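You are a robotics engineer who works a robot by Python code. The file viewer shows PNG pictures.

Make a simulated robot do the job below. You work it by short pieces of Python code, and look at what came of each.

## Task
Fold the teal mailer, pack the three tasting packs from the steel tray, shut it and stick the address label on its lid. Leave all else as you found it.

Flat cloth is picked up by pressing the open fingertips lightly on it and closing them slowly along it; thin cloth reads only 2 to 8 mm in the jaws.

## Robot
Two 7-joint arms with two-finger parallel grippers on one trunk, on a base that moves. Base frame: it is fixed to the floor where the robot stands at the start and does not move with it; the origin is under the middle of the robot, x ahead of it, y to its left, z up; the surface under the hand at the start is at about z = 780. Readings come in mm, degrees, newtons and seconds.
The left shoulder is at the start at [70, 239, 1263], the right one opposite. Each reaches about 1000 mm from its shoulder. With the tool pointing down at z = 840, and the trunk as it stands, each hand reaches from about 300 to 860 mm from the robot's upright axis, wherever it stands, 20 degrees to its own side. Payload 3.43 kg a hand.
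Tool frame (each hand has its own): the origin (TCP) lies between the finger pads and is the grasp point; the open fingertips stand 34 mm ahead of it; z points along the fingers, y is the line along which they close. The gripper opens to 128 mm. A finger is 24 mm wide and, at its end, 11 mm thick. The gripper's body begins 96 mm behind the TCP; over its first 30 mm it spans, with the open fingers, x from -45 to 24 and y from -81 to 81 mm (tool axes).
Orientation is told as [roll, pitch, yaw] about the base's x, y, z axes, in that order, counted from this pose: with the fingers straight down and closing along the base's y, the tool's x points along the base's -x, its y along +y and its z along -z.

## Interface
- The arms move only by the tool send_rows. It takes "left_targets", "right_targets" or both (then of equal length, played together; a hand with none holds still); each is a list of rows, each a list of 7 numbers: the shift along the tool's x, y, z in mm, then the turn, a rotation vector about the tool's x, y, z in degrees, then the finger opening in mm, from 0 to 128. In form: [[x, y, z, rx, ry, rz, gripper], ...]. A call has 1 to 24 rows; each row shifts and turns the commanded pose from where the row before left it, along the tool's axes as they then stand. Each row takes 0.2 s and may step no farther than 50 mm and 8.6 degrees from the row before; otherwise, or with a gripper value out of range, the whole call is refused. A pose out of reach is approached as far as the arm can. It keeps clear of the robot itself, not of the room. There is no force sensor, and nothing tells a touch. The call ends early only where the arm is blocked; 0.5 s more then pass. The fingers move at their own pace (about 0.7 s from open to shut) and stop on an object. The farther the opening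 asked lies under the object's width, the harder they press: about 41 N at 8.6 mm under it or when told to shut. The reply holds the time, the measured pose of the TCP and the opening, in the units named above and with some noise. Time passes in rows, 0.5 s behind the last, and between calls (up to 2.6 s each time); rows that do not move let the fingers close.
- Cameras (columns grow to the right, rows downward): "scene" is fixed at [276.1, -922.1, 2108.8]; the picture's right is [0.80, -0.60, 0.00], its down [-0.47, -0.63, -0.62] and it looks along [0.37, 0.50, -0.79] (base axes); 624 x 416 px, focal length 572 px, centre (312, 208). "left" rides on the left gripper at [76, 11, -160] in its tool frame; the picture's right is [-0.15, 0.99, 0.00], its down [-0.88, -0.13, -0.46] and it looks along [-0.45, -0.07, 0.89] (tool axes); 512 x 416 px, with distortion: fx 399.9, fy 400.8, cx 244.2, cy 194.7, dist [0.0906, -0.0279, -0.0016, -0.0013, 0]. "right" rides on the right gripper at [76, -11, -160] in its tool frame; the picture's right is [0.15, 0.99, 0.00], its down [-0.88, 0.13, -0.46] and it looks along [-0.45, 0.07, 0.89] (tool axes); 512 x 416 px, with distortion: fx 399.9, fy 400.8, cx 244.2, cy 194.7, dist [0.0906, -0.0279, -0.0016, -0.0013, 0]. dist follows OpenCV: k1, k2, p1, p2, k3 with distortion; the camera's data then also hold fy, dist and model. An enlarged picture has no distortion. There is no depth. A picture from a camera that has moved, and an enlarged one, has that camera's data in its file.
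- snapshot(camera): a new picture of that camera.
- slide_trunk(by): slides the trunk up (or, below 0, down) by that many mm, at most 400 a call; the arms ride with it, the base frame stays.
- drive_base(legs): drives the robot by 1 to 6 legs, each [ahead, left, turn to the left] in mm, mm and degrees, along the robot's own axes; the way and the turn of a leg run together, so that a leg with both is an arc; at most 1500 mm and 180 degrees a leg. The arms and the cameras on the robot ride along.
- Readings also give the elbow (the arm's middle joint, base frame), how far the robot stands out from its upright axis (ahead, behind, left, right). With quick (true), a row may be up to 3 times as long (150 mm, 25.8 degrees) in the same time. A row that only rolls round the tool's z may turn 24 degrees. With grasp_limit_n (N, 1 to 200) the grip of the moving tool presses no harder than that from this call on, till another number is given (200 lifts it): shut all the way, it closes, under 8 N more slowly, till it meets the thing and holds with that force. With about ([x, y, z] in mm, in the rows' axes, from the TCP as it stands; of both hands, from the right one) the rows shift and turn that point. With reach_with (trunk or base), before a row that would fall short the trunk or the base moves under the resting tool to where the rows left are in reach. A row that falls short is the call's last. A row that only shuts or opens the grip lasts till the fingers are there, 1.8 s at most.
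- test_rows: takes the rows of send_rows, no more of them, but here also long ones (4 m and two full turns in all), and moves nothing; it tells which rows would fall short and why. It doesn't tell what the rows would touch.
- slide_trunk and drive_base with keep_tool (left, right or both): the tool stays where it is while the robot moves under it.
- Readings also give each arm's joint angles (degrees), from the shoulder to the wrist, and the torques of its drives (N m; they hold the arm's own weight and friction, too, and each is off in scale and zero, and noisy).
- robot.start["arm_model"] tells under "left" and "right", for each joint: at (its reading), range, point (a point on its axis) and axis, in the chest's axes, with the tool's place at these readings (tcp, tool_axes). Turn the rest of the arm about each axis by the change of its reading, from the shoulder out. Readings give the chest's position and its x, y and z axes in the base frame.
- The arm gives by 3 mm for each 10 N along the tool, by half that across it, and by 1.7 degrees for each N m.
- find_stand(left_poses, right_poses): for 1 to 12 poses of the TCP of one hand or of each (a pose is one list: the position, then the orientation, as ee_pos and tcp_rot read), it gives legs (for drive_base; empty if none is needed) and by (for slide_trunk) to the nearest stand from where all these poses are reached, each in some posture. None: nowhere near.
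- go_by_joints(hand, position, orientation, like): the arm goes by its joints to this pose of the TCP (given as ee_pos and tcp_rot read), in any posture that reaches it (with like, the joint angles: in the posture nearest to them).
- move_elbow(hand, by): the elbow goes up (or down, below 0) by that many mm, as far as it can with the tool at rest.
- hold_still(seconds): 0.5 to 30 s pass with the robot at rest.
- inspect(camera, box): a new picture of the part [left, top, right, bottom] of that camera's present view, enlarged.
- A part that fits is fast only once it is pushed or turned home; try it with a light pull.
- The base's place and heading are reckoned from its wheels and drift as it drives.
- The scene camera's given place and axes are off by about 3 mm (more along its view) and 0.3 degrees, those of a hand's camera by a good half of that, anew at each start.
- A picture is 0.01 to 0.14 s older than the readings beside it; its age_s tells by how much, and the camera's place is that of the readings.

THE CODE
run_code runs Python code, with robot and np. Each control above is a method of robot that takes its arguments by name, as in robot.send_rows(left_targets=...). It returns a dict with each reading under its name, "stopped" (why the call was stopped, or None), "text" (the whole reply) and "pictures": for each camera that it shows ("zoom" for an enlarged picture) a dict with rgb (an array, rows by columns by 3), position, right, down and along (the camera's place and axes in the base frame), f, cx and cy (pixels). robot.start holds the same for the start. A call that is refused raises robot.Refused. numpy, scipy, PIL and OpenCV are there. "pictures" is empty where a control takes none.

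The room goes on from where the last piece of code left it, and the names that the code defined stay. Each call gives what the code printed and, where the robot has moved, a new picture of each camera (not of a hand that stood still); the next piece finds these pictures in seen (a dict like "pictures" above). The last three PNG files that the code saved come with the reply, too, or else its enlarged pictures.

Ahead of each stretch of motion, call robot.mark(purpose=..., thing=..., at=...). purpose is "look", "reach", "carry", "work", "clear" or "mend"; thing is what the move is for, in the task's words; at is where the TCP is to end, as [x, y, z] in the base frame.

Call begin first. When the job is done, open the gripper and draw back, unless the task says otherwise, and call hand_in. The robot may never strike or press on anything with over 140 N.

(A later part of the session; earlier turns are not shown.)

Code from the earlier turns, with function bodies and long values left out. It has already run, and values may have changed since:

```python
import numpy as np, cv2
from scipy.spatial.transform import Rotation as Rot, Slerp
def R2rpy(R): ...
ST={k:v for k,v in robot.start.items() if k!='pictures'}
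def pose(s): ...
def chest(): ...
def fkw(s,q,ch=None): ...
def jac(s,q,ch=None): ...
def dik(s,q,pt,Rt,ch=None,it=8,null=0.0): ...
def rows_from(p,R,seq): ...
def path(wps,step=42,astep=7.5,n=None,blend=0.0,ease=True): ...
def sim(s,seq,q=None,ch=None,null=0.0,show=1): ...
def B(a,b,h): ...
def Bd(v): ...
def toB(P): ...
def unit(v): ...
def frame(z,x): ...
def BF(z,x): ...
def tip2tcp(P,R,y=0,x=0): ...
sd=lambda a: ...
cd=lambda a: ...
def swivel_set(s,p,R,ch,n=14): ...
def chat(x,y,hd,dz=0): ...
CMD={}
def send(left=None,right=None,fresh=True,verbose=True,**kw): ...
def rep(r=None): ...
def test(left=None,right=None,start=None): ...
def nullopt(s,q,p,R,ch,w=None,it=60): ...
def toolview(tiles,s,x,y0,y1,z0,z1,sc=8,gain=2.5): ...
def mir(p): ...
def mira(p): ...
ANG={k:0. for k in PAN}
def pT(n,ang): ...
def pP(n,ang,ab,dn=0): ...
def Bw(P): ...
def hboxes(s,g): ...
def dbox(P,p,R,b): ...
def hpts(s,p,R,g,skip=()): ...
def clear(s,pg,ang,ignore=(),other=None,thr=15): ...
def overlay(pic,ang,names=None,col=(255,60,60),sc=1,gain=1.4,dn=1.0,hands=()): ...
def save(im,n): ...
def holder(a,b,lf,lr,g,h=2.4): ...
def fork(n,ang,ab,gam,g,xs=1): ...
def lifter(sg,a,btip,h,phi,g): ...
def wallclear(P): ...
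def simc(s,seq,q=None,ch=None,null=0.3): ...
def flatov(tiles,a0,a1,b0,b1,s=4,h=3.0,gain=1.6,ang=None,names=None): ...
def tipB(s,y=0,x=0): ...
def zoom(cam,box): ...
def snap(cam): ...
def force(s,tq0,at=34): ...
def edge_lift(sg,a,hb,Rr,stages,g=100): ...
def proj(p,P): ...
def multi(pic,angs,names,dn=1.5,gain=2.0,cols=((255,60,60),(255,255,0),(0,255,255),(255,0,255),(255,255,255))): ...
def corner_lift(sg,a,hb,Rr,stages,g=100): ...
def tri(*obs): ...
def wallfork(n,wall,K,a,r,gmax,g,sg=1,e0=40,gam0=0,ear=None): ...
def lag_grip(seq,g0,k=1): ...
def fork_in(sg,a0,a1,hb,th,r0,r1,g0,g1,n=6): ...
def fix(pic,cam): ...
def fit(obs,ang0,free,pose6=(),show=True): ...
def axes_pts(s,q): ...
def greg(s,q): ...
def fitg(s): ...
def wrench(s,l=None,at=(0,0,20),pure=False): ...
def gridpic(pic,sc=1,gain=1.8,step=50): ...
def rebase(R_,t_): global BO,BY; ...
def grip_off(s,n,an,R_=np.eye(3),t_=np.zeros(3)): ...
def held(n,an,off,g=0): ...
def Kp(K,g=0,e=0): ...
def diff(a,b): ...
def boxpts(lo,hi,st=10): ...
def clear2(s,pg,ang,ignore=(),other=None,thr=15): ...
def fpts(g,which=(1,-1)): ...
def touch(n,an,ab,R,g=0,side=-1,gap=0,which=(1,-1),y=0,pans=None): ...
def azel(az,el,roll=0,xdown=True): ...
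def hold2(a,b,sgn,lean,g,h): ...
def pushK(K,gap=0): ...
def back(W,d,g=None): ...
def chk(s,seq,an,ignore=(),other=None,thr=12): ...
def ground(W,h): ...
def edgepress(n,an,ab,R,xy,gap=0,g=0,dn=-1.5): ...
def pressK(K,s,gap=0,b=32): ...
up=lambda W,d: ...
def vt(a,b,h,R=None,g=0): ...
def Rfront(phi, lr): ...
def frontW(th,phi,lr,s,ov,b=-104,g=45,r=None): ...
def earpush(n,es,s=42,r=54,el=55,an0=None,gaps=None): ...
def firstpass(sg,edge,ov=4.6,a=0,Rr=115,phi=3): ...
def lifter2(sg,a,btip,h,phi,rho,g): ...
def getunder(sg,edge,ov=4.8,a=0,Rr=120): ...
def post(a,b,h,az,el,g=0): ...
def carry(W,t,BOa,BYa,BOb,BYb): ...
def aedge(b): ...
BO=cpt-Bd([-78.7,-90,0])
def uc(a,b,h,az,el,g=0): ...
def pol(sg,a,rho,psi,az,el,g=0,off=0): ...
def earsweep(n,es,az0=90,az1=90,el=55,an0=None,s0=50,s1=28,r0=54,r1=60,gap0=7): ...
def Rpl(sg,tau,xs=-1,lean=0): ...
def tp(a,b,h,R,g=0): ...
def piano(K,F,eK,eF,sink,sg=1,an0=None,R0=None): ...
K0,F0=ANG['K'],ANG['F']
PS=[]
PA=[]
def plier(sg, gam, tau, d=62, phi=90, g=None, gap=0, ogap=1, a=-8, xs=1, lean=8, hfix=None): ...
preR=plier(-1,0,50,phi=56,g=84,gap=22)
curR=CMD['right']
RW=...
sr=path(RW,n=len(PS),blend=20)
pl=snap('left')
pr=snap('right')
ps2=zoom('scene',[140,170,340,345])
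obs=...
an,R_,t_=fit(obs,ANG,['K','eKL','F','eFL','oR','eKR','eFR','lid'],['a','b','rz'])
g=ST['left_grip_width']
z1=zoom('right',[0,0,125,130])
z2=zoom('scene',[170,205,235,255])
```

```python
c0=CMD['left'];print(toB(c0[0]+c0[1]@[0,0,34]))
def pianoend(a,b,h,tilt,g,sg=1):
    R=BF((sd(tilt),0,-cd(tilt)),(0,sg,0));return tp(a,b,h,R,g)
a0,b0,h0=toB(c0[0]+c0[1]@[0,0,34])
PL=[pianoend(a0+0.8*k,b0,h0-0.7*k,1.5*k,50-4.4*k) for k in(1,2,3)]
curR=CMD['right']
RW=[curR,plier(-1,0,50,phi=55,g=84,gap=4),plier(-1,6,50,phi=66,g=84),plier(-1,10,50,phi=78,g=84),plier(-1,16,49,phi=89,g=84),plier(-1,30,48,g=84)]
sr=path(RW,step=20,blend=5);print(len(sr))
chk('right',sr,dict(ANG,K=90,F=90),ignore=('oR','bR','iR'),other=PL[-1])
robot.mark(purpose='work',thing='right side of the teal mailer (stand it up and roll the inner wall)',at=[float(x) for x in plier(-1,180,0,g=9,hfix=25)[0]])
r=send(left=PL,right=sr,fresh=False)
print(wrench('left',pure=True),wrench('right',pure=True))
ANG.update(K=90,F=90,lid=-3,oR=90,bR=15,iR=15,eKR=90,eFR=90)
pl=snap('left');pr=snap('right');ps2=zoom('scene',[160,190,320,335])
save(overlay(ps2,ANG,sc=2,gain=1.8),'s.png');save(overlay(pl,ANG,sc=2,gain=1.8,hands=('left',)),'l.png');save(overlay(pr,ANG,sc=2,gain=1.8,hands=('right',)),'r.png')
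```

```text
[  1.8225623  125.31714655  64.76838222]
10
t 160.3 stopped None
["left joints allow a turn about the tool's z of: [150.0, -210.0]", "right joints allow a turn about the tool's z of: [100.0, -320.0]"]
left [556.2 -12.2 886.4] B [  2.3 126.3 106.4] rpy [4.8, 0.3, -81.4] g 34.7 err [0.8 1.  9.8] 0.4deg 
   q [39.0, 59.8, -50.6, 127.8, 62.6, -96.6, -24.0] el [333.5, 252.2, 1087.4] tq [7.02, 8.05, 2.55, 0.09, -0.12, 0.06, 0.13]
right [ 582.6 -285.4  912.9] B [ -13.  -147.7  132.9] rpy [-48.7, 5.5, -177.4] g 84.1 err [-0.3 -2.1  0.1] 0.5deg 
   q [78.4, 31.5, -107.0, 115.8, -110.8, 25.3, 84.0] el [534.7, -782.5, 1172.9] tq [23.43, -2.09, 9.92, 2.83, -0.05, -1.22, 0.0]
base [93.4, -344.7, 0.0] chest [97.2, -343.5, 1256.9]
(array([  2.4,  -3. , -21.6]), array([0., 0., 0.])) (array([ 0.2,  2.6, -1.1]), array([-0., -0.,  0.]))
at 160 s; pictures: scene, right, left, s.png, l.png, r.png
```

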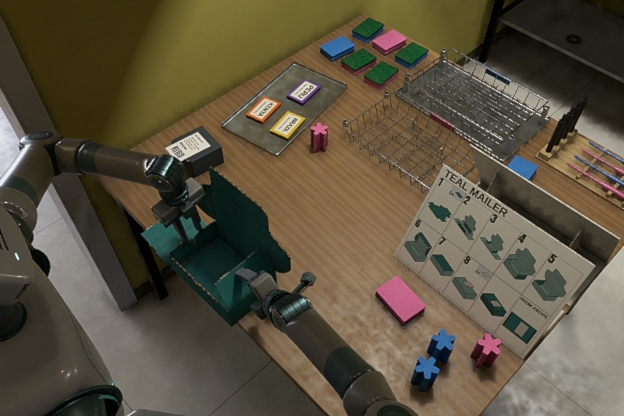

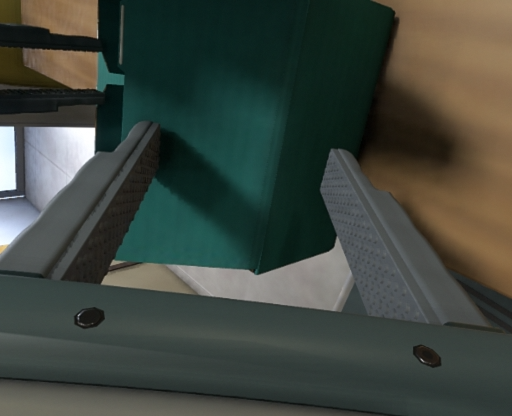

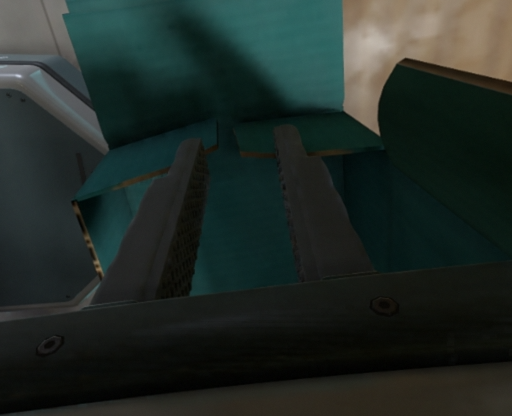

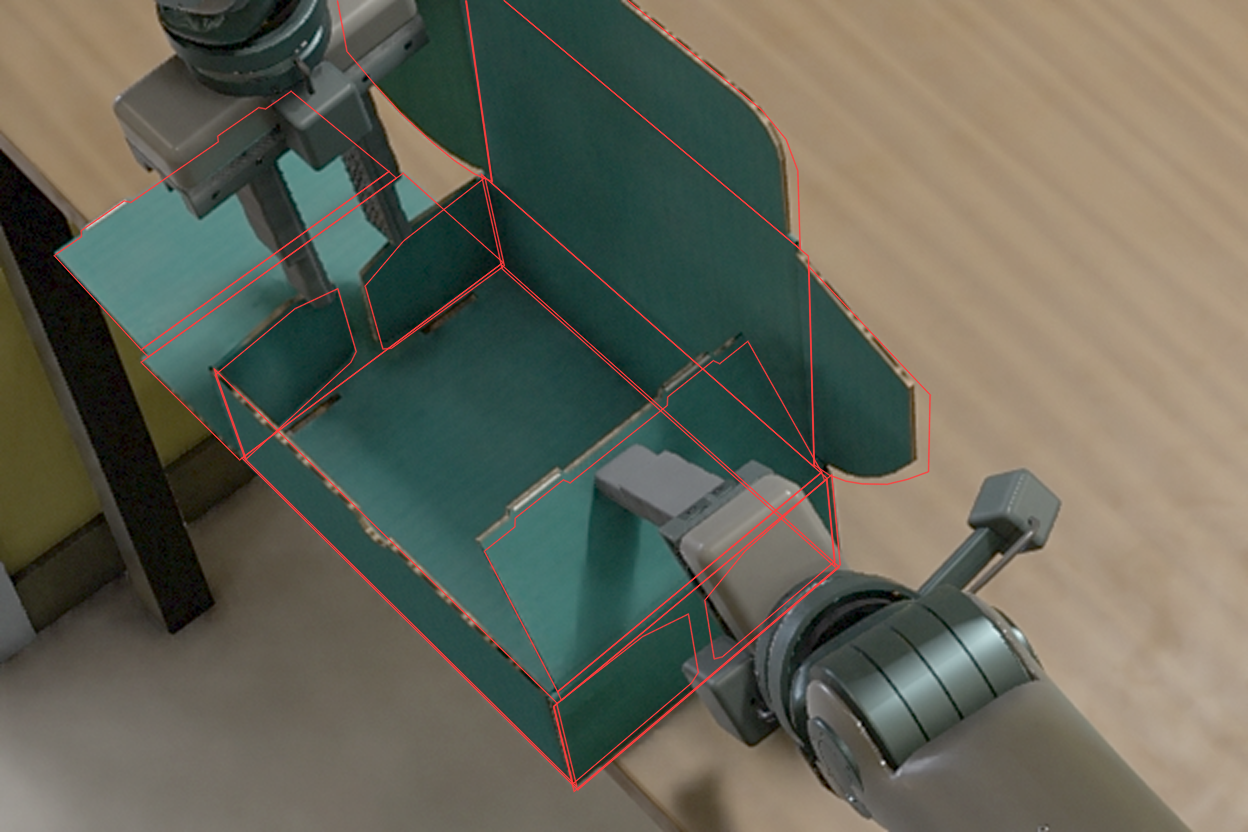

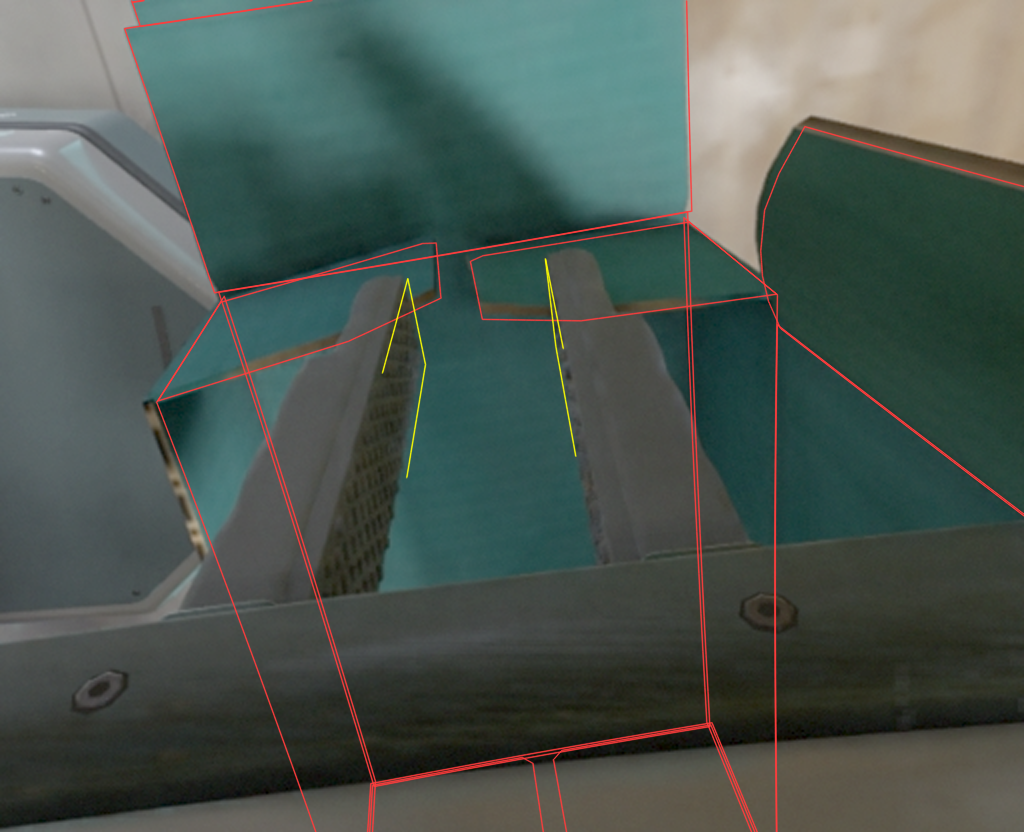

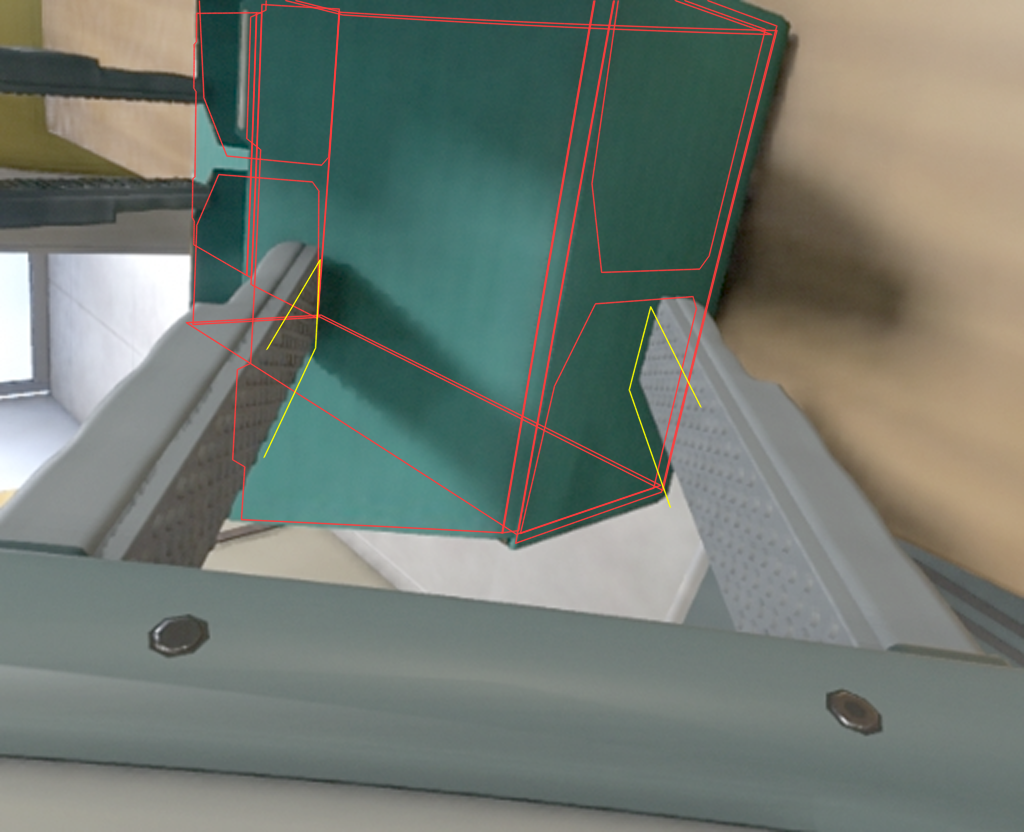

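```python
sched=[(42,47),(54,46),(66,44),(78,41.5),(90,38),(100,33),(110,27.5),(120,21.5),(130,15),(140,8.5),(149,3)]
RS=[]
for gam,tau in sched:
    w=plier(-1,gam,tau,ogap=0)
    if gam<60: w=plier(-1,gam,tau,g=84)
    RS.append(w)
print([round(w[2],1) for w in RS]);print([toB(w[0]+w[1]@[0,0,34]).round().tolist() for w in RS])
AS=[dict(ANG,bR=g_/2,iR=g_/2,lid=0) for g_,_ in sched]
chk('right',RS,AS,ignore=('oR','bR','iR','eFR','eKR'),other=CMD['left'])
sim('right',RS,show=2,null=.1)
print(test(right=RS))
```

```text
[84.0, 84.0, 84.5, 87.6, 86.0, 80.4, 73.5, 65.7, 57.4, 48.7, 40.6]
[[-8.0, -109.0, 103.0], [-8.0, -100.0, 93.0], [-8.0, -94.0, 83.0], [-8.0, -91.0, 70.0], [-8.0, -90.0, 60.0], [-8.0, -90.0, 53.0], [-8.0, -91.0, 47.0], [-8.0, -93.0, 42.0], [-8.0, -96.0, 37.0], [-8.0, -100.0, 32.0], [-8.0, -104.0, 29.0]]
  right 8 [ -8. -96.  37.] {'lid': ('cam', 5.4), 'tuck': ('cam', 6.2), 'dR': ('cam', 8.3)}
  right 9 [  -8. -100.   32.] {'lid': ('cam', 5.5), 'tuck': ('cam', 5.9), 'dR': ('cam', 5.4)}
  right 10 [  -8. -104.   29.] {'lid': ('cam', 5.4), 'tuck': ('cam', 6.7), 'dR': ('cam', 5.6)}
0 [ 581. -271.  906.] el [ 530. -772. 1140.] q [  73.   30. -101.  114. -111.   32.   82.] err 0.0
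2 [ 578. -255.  887.] el [ 521. -753. 1093.] q [  66.   27.  -93.  113. -115.   41.   81.] err 0.0
4 [ 577. -249.  866.] el [ 519. -730. 1068.] q [  62.   24.  -89.  111. -118.   51.   81.] err 0.0
6 [ 577. -245.  857.] el [ 533. -694. 1070.] q [  63.   19.  -89.  110. -121.   63.   85.] err 0.0
8 [ 576. -243.  849.] el [ 551. -646. 1086.] q [  66.   12.  -92.  107. -121.   75.   88.] err 0.0
10 [ 576. -244.  842.] el [ 564. -597. 1107.] q [  70.    6.  -96.  103. -119.   84.   90.] err 0.0
every row is in reach
at 160 s; pictures: scene
```

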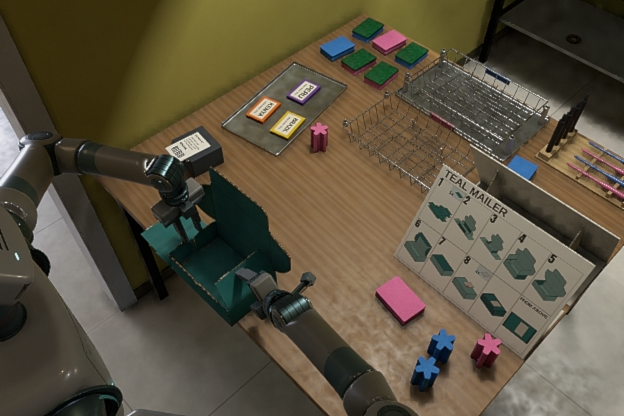

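```python
sched=[(42,47),(54,45.5),(66,43),(78,39),(90,36),(100,32),(110,27),(120,21.5),(130,15),(140,8.5),(149,3)]
RS=[plier(-1,gam,tau,ogap=0,g=84 if gam<=90 else None) for gam,tau in sched]
print([round(w[2],1) for w in RS])
r=send(right=RS,fresh=False)
print(wrench('left',pure=True),wrench('right',pure=True))
ANG.update(bR=75,iR=74,lid=0)
pl=snap('left');pr=snap('right');ps2=zoom('scene',[160,190,320,335])
save(overlay(ps2,ANG,sc=2,gain=1.8),'s.png');save(overlay(pl,ANG,sc=2,gain=1.8,hands=('left',)),'l.png');save(overlay(pr,ANG,sc=2,gain=1.8,hands=('right',)),'r.png')
```

```text
[84.0, 84.0, 84.0, 84.0, 84.0, 79.5, 73.2, 65.7, 57.4, 48.7, 40.6]
t 163.3 stopped None
["right joints allow a turn about the tool's z of: [110.0, -280.0]"]
left [557.2 -12.6 886.6] B [  3.2 125.8 106.6] rpy [4.8, 0.1, -81.5] g 35.2 err [ 1.7  0.4 10. ] 0.4deg 
   q [39.1, 59.7, -50.6, 127.8, 62.8, -96.6, -24.0] el [331.8, 250.7, 1085.2] tq [5.96, 10.35, 2.23, -0.18, -0.13, -0.75, 0.12]
right [ 577.6 -245.1  842.7] B [ -11.8 -107.2   62.7] rpy [-3.3, 8.2, -171.7] g 40.3 err [ 0.9 -1.6  0.4] 0.3deg 
   q [85.4, 2.2, -114.0, 103.9, -110.4, 65.7, 99.9] el [590.9, -572.4, 1210.2] tq [24.42, -1.16, 8.27, 0.37, 0.01, 0.14, -0.03]
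base [93.4, -344.6, 0.0] chest [96.6, -342.2, 1257.6]
(array([  1. ,  -0.1, -21.4]), array([-0., -0.,  0.])) (array([-0.1, -1.2, -1.9]), array([-0.,  0.,  0.]))
at 163 s; pictures: scene, right, s.png, l.png, r.png
```

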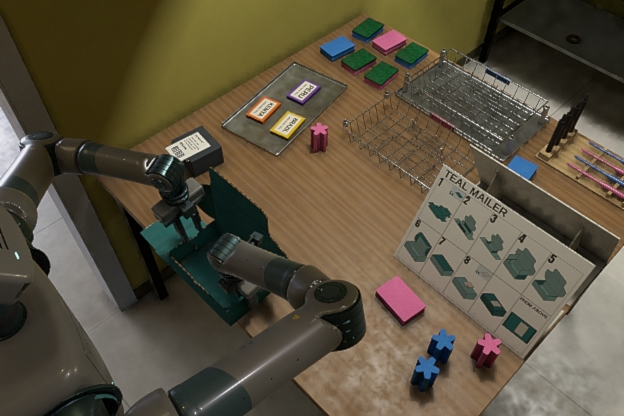

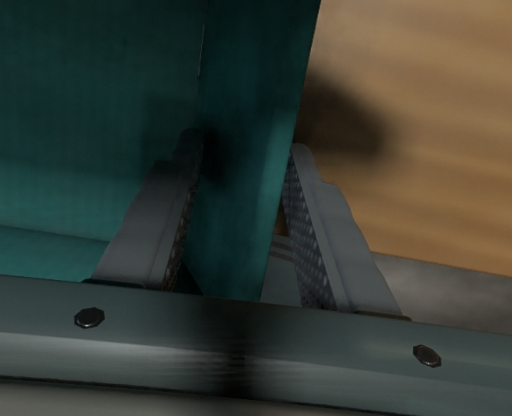

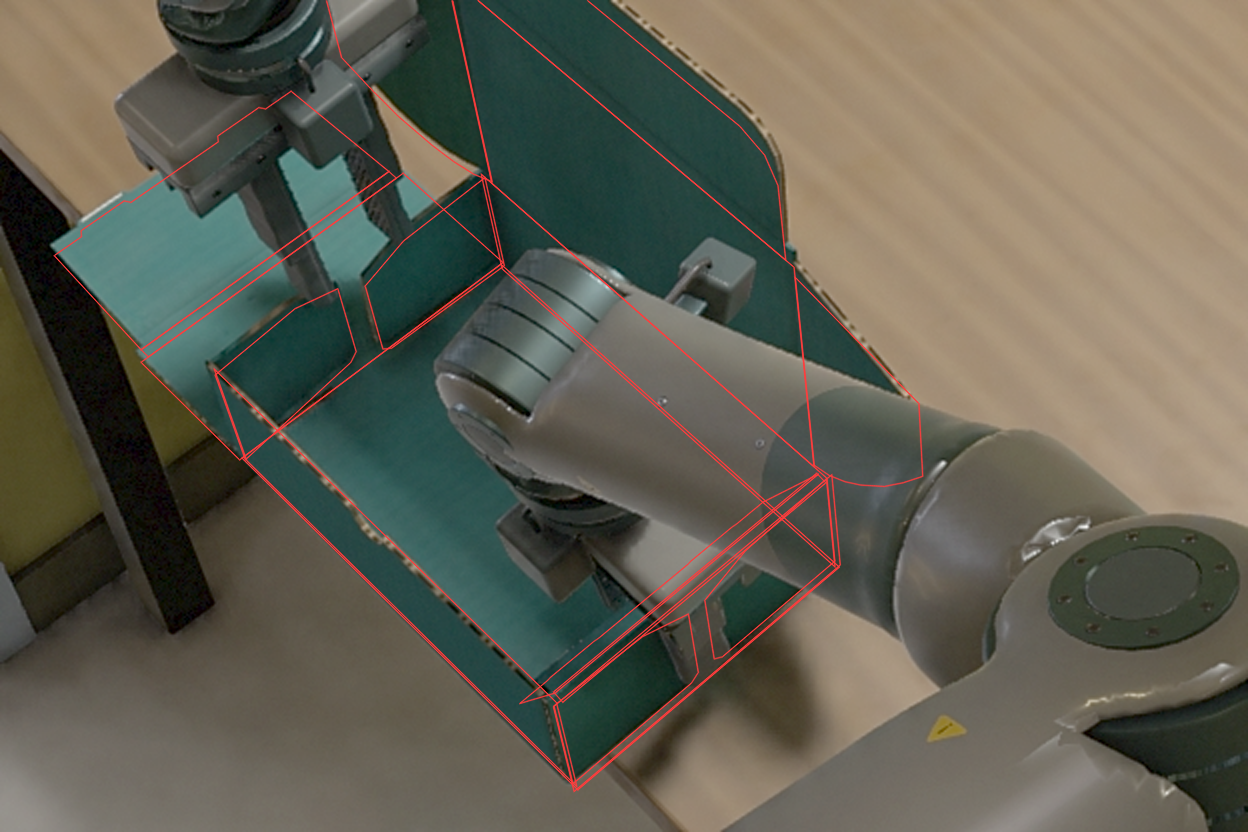

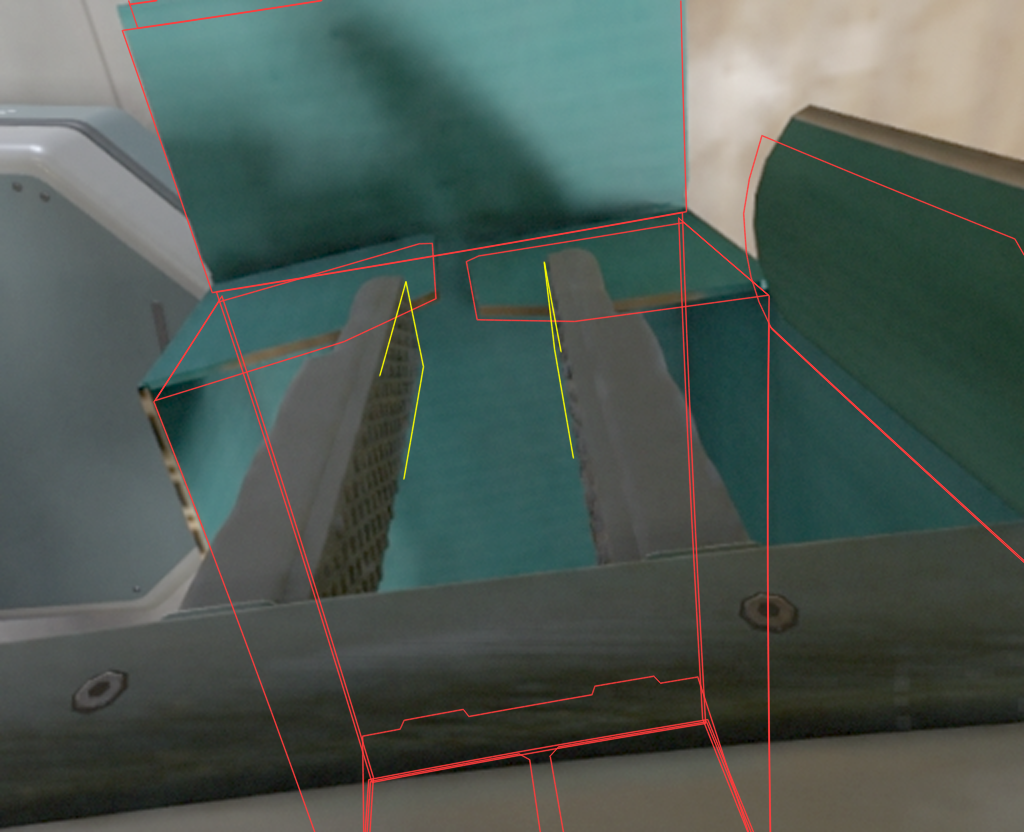

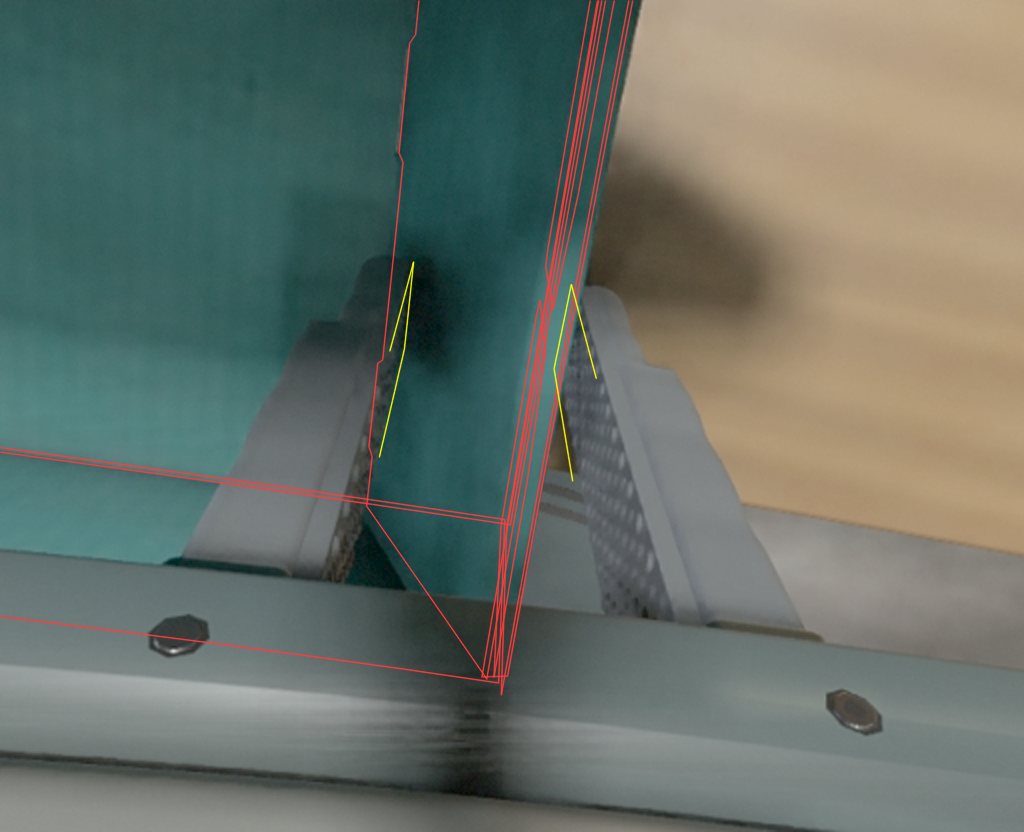

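```python
BO=BO+Bd([0,1.2,0])
R0=Rpl(-1,0,1,8)
RS=[tp(-8,-(124-max(g_,11)/2)+0.6,h_,R0,g_) for g_,h_ in[(34,27.5),(28,27),(22,27),(16,27),(10,27),(4,27),(0,27)]]
r=send(right=RS,fresh=False)
print(wrench('left',pure=True),wrench('right',pure=True))
ANG.update(bR=90,iR=90,lid=-2)
pr=snap('right');z1=zoom('right',[200,0,380,146]);ps2=zoom('scene',[205,270,265,330])
save(overlay(ps2,ANG,[],sc=2,gain=2.2),'s.png');save(overlay(z1,ANG,[],sc=2,gain=2.5),'l.png');save(overlay(pr,ANG,sc=2,gain=1.8,hands=('right',)),'r.png')
print(r['text'])
```

```text
t 165.3 stopped None
["right joints allow a turn about the tool's z of: [110.0, -280.0]"]
left [557.2 -12.7 886.5] B [  3.2 124.5 106.5] rpy [4.8, 0.2, -81.5] g 34.6 err [1.7 0.3 9.9] 0.4deg 
   q [39.1, 59.7, -50.6, 127.8, 62.7, -96.6, -24.0] el [331.8, 250.7, 1085.2] tq [6.5, 9.51, 1.97, -0.4, 0.11, -0.62, 0.05]
right [ 580.1 -255.5  843.2] B [ -10.9 -119.    63.2] rpy [0.0, 8.1, -171.6] g 8.4 err [ 1.8 -1.1  2.5] 0.3deg 
   q [86.1, 1.5, -114.6, 103.4, -109.0, 68.2, 99.7] el [587.2, -567.1, 1212.9] tq [22.14, -1.79, 6.7, 0.41, 0.2, -0.15, -0.31]
base [93.4, -344.7, 0.0] chest [96.3, -342.4, 1257.6]
(array([  0.7,  -0.8, -21.9]), array([-0.,  0.,  0.])) (array([-0.4, -0.1, -7.2]), array([-0.,  0.,  0.]))
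time_s: 165.3
left_ee_pos: [557.2, -12.7, 886.5]
left_tcp_rot: [4.8, 0.2, -81.5]
left_grip_width: 34.6
left_joint angles: [39.1, 59.7, -50.6, 127.8, 62.7, -96.6, -24.0]
left_joint torques: [6.5, 9.51, 1.97, -0.4, 0.11, -0.62, 0.05]
left_elbow: [331.8, 250.7, 1085.2]
right_ee_pos: [580.1, -255.5, 843.2]
right_tcp_rot: [0.0, 8.1, -171.6]
right_grip_width: 8.4
right_joint angles: [86.1, 1.5, -114.6, 103.4, -109.0, 68.2, 99.7]
right_joint torques: [22.14, -1.79, 6.7, 0.41, 0.2, -0.15, -0.31]
right_elbow: [587.2, -567.1, 1212.9]
right joints allow a turn about the tool's z of: [110.0, -280.0]
trunk travel left (down, up): [-739.0, 201.0]
robot x, y, heading: [93.4, -344.7, 0.0]
stands out: [566.0, 299.0, 680.0, 310.0]
chest position: [96.3, -342.4, 1257.6]
chest axes: [[1.0, -0.0041, -0.0017], [0.0041, 1.0, -0.0009], [0.0017, 0.0009, 1.0]]
at 165 s; pictures: scene, right, s.png, l.png, r.png
```

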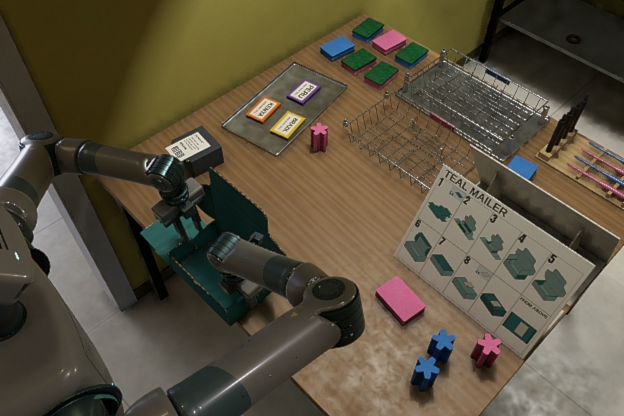

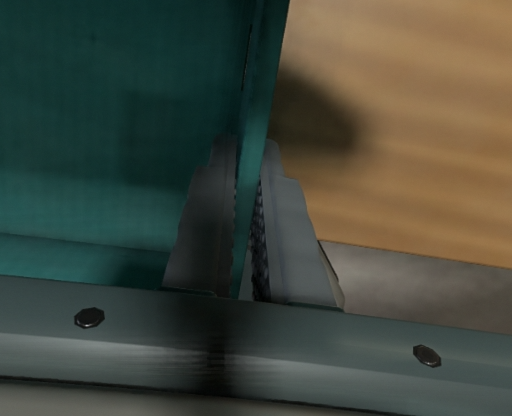

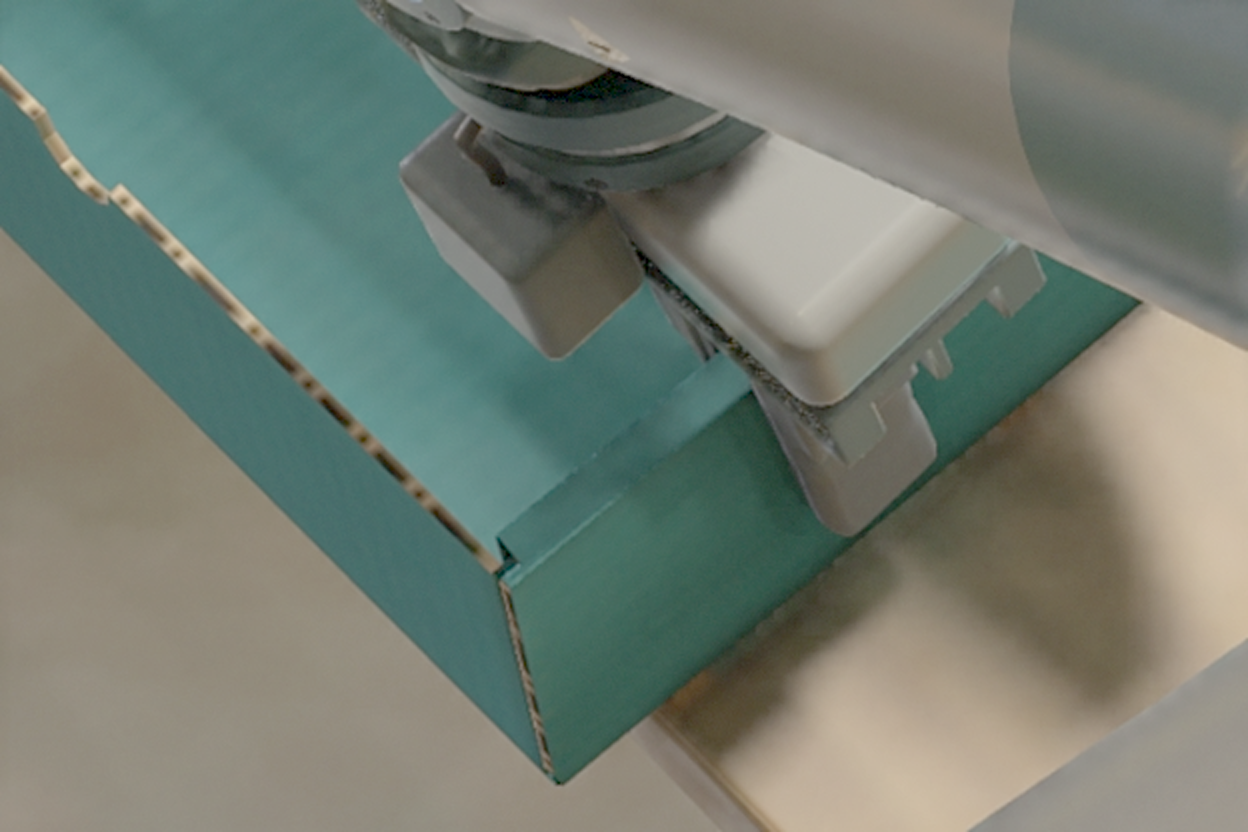

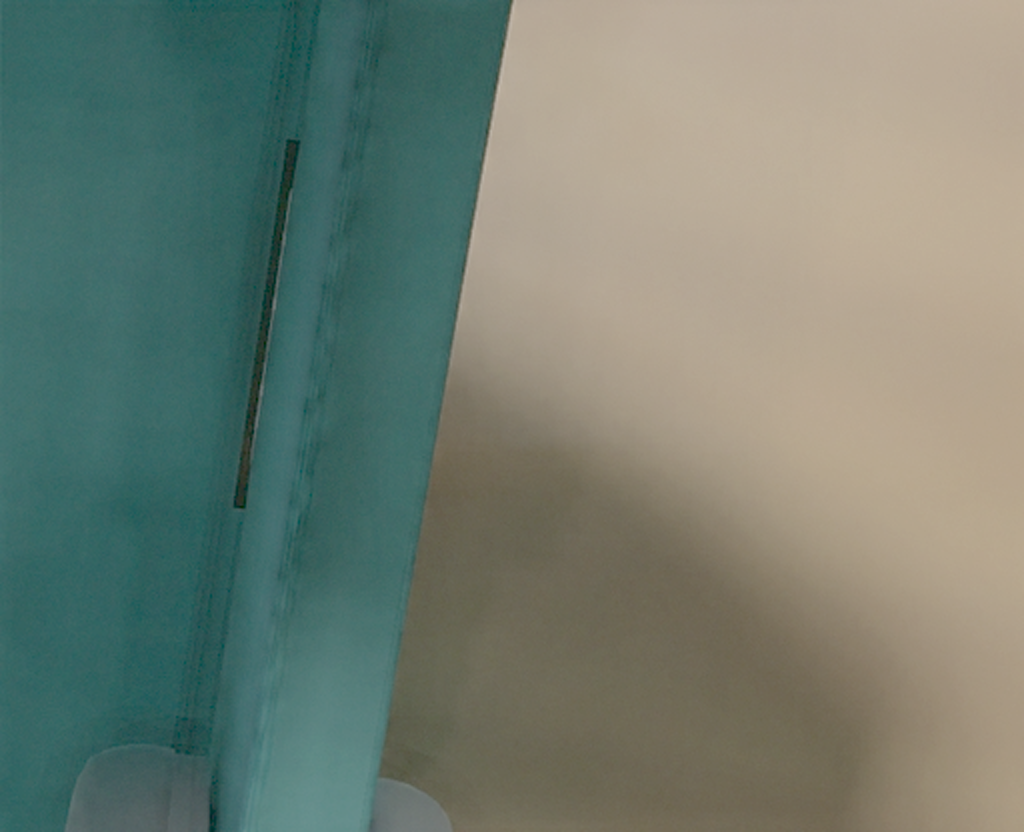

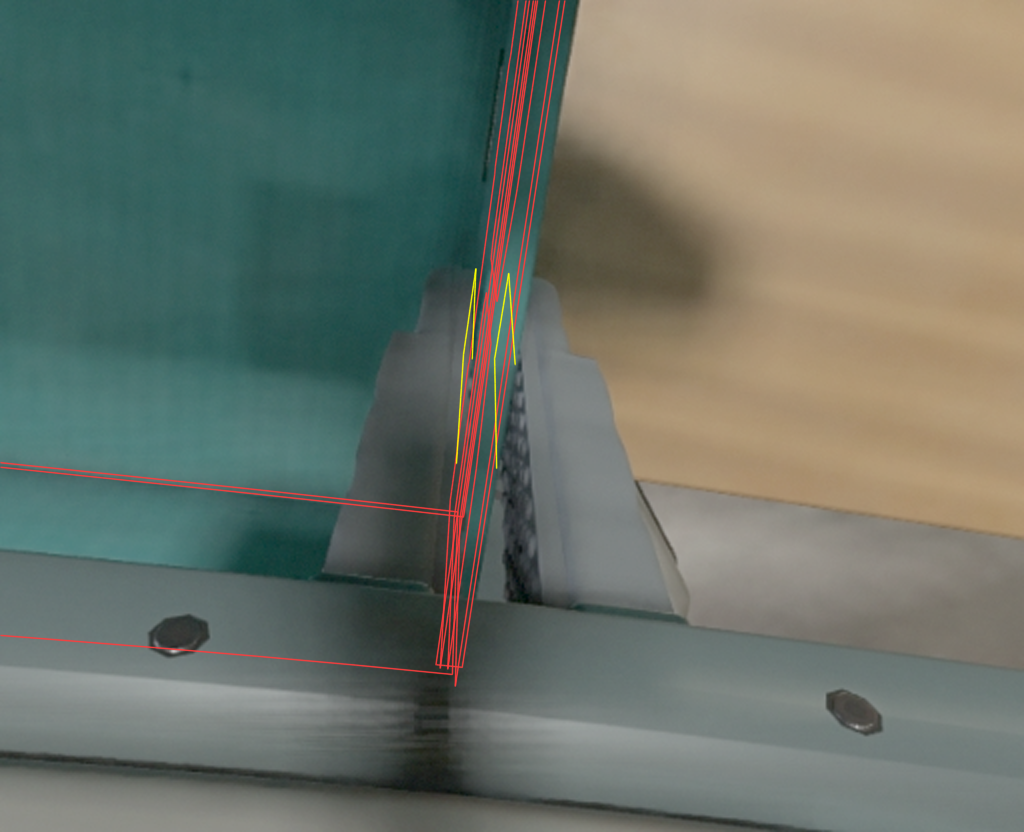

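```python
c0=CMD['right']
RS=[up(c0,-3),up(c0,-7),up(c0,-11),up(c0,-11)]
r=send(right=RS,fresh=False,grasp_limit_n=22)
print(wrench('left',pure=True),wrench('right',pure=True))
z1=zoom('right',[200,0,380,146]);ps2=zoom('scene',[205,270,265,330])
save(overlay(ps2,ANG,[],sc=2,gain=2.2),'s.png');save(overlay(z1,ANG,[],sc=2,gain=2.5),'l.png')
```

```text
t 166.5 stopped None
["right joints allow a turn about the tool's z of: [110.0, -280.0]"]
left [557.1 -12.7 886.5] B [  3.1 124.5 106.5] rpy [4.9, 0.0, -81.4] g 34.9 err [1.6 0.4 9.9] 0.4deg 
   q [39.1, 59.7, -50.6, 127.6, 62.6, -96.5, -24.2] el [331.8, 250.7, 1085.2] tq [6.11, 9.47, 1.92, 0.4, 0.61, -0.8, 0.08]
right [ 579.7 -255.3  837.9] B [ -11.3 -118.8   57.9] rpy [0.0, 8.3, -171.4] g 9.3 err [ 1.4 -0.9  8.2] 0.3deg 
   q [85.6, 1.4, -114.8, 103.1, -109.6, 68.1, 99.5] el [591.1, -564.5, 1209.8] tq [14.44, -2.28, 0.44, -0.67, 0.39, -0.47, -0.24]
base [93.4, -344.7, 0.0] chest [94.9, -342.3, 1257.1]
(array([ -1.5,  -1. , -20.1]), array([-0.,  0.,  0.])) (array([  1.4,   1.1, -27.2]), array([-0., -0.,  0.]))
at 167 s; pictures: scene, right, s.png, l.png
```

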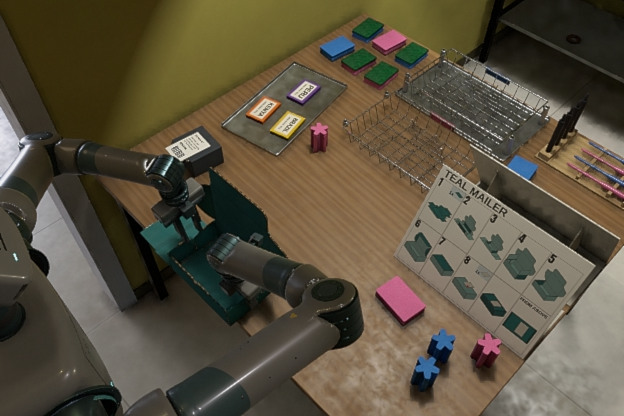

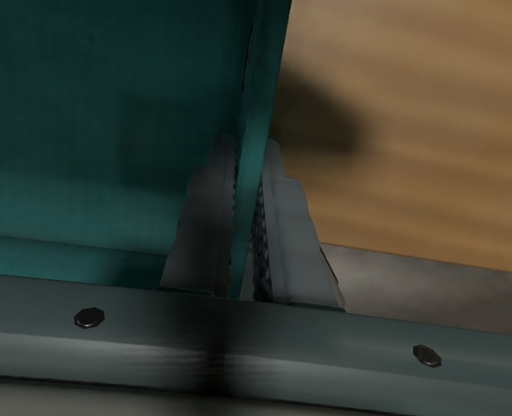

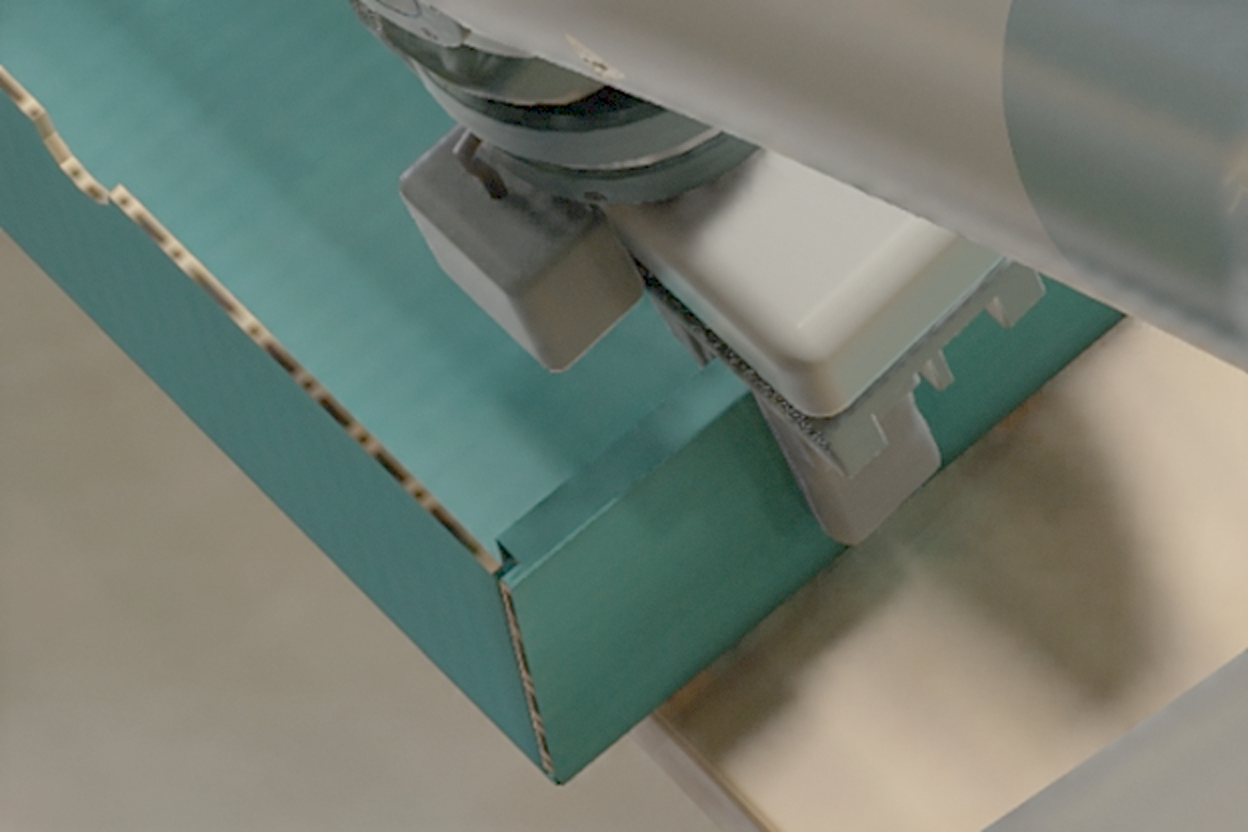

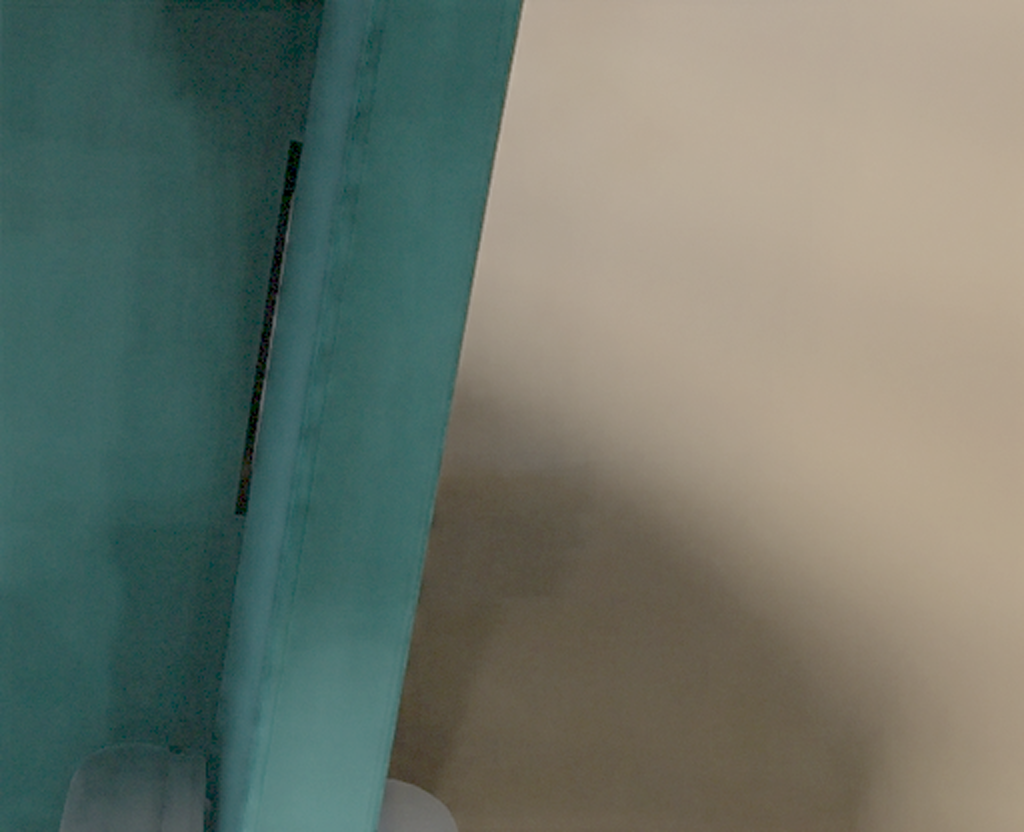

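```python
c0=CMD['right']
RS=[(up(c0,4)[0],c0[1],16),(up(c0,8)[0],c0[1],30)]
r=send(right=RS,fresh=False,grasp_limit_n=200)
print(wrench('left',pure=True),wrench('right',pure=True))
z1=zoom('right',[200,0,380,146]);ps2=zoom('scene',[205,270,265,330])
save(overlay(ps2,ANG,[],sc=2,gain=2.2),'s.png');save(overlay(z1,ANG,[],sc=2,gain=2.5),'l.png')
```

```text
t 168.0 stopped None
["right joints allow a turn about the tool's z of: [110.0, -280.0]"]
left [557.2 -12.7 886.5] B [  3.2 124.5 106.5] rpy [4.8, 0.1, -81.5] g 34.6 err [1.7 0.3 9.9] 0.4deg 
   q [39.1, 59.7, -50.6, 127.8, 62.7, -96.6, -24.0] el [332.4, 252.2, 1088.1] tq [6.49, 10.27, 2.84, -0.14, -0.03, -0.61, 0.17]
right [ 579.4 -256.9  836.3] B [ -11.8 -120.3   56.3] rpy [-0.3, 8.0, -171.7] g 30.1 err [ 0.9 -2.4 -1.4] 0.5deg 
   q [85.4, 1.8, -114.8, 103.1, -109.6, 67.8, 99.2] el [591.2, -570.1, 1207.6] tq [25.01, -1.55, 9.05, 0.08, -0.15, -0.17, -0.01]
base [93.4, -344.7, 0.0] chest [97.2, -343.6, 1257.0]
(array([  1. ,  -0.6, -20.2]), array([-0.,  0.,  0.])) (array([ 0.5,  0.2, -1.3]), array([ 0.,  0., -0.]))
at 168 s; pictures: scene, right, s.png, l.png
```

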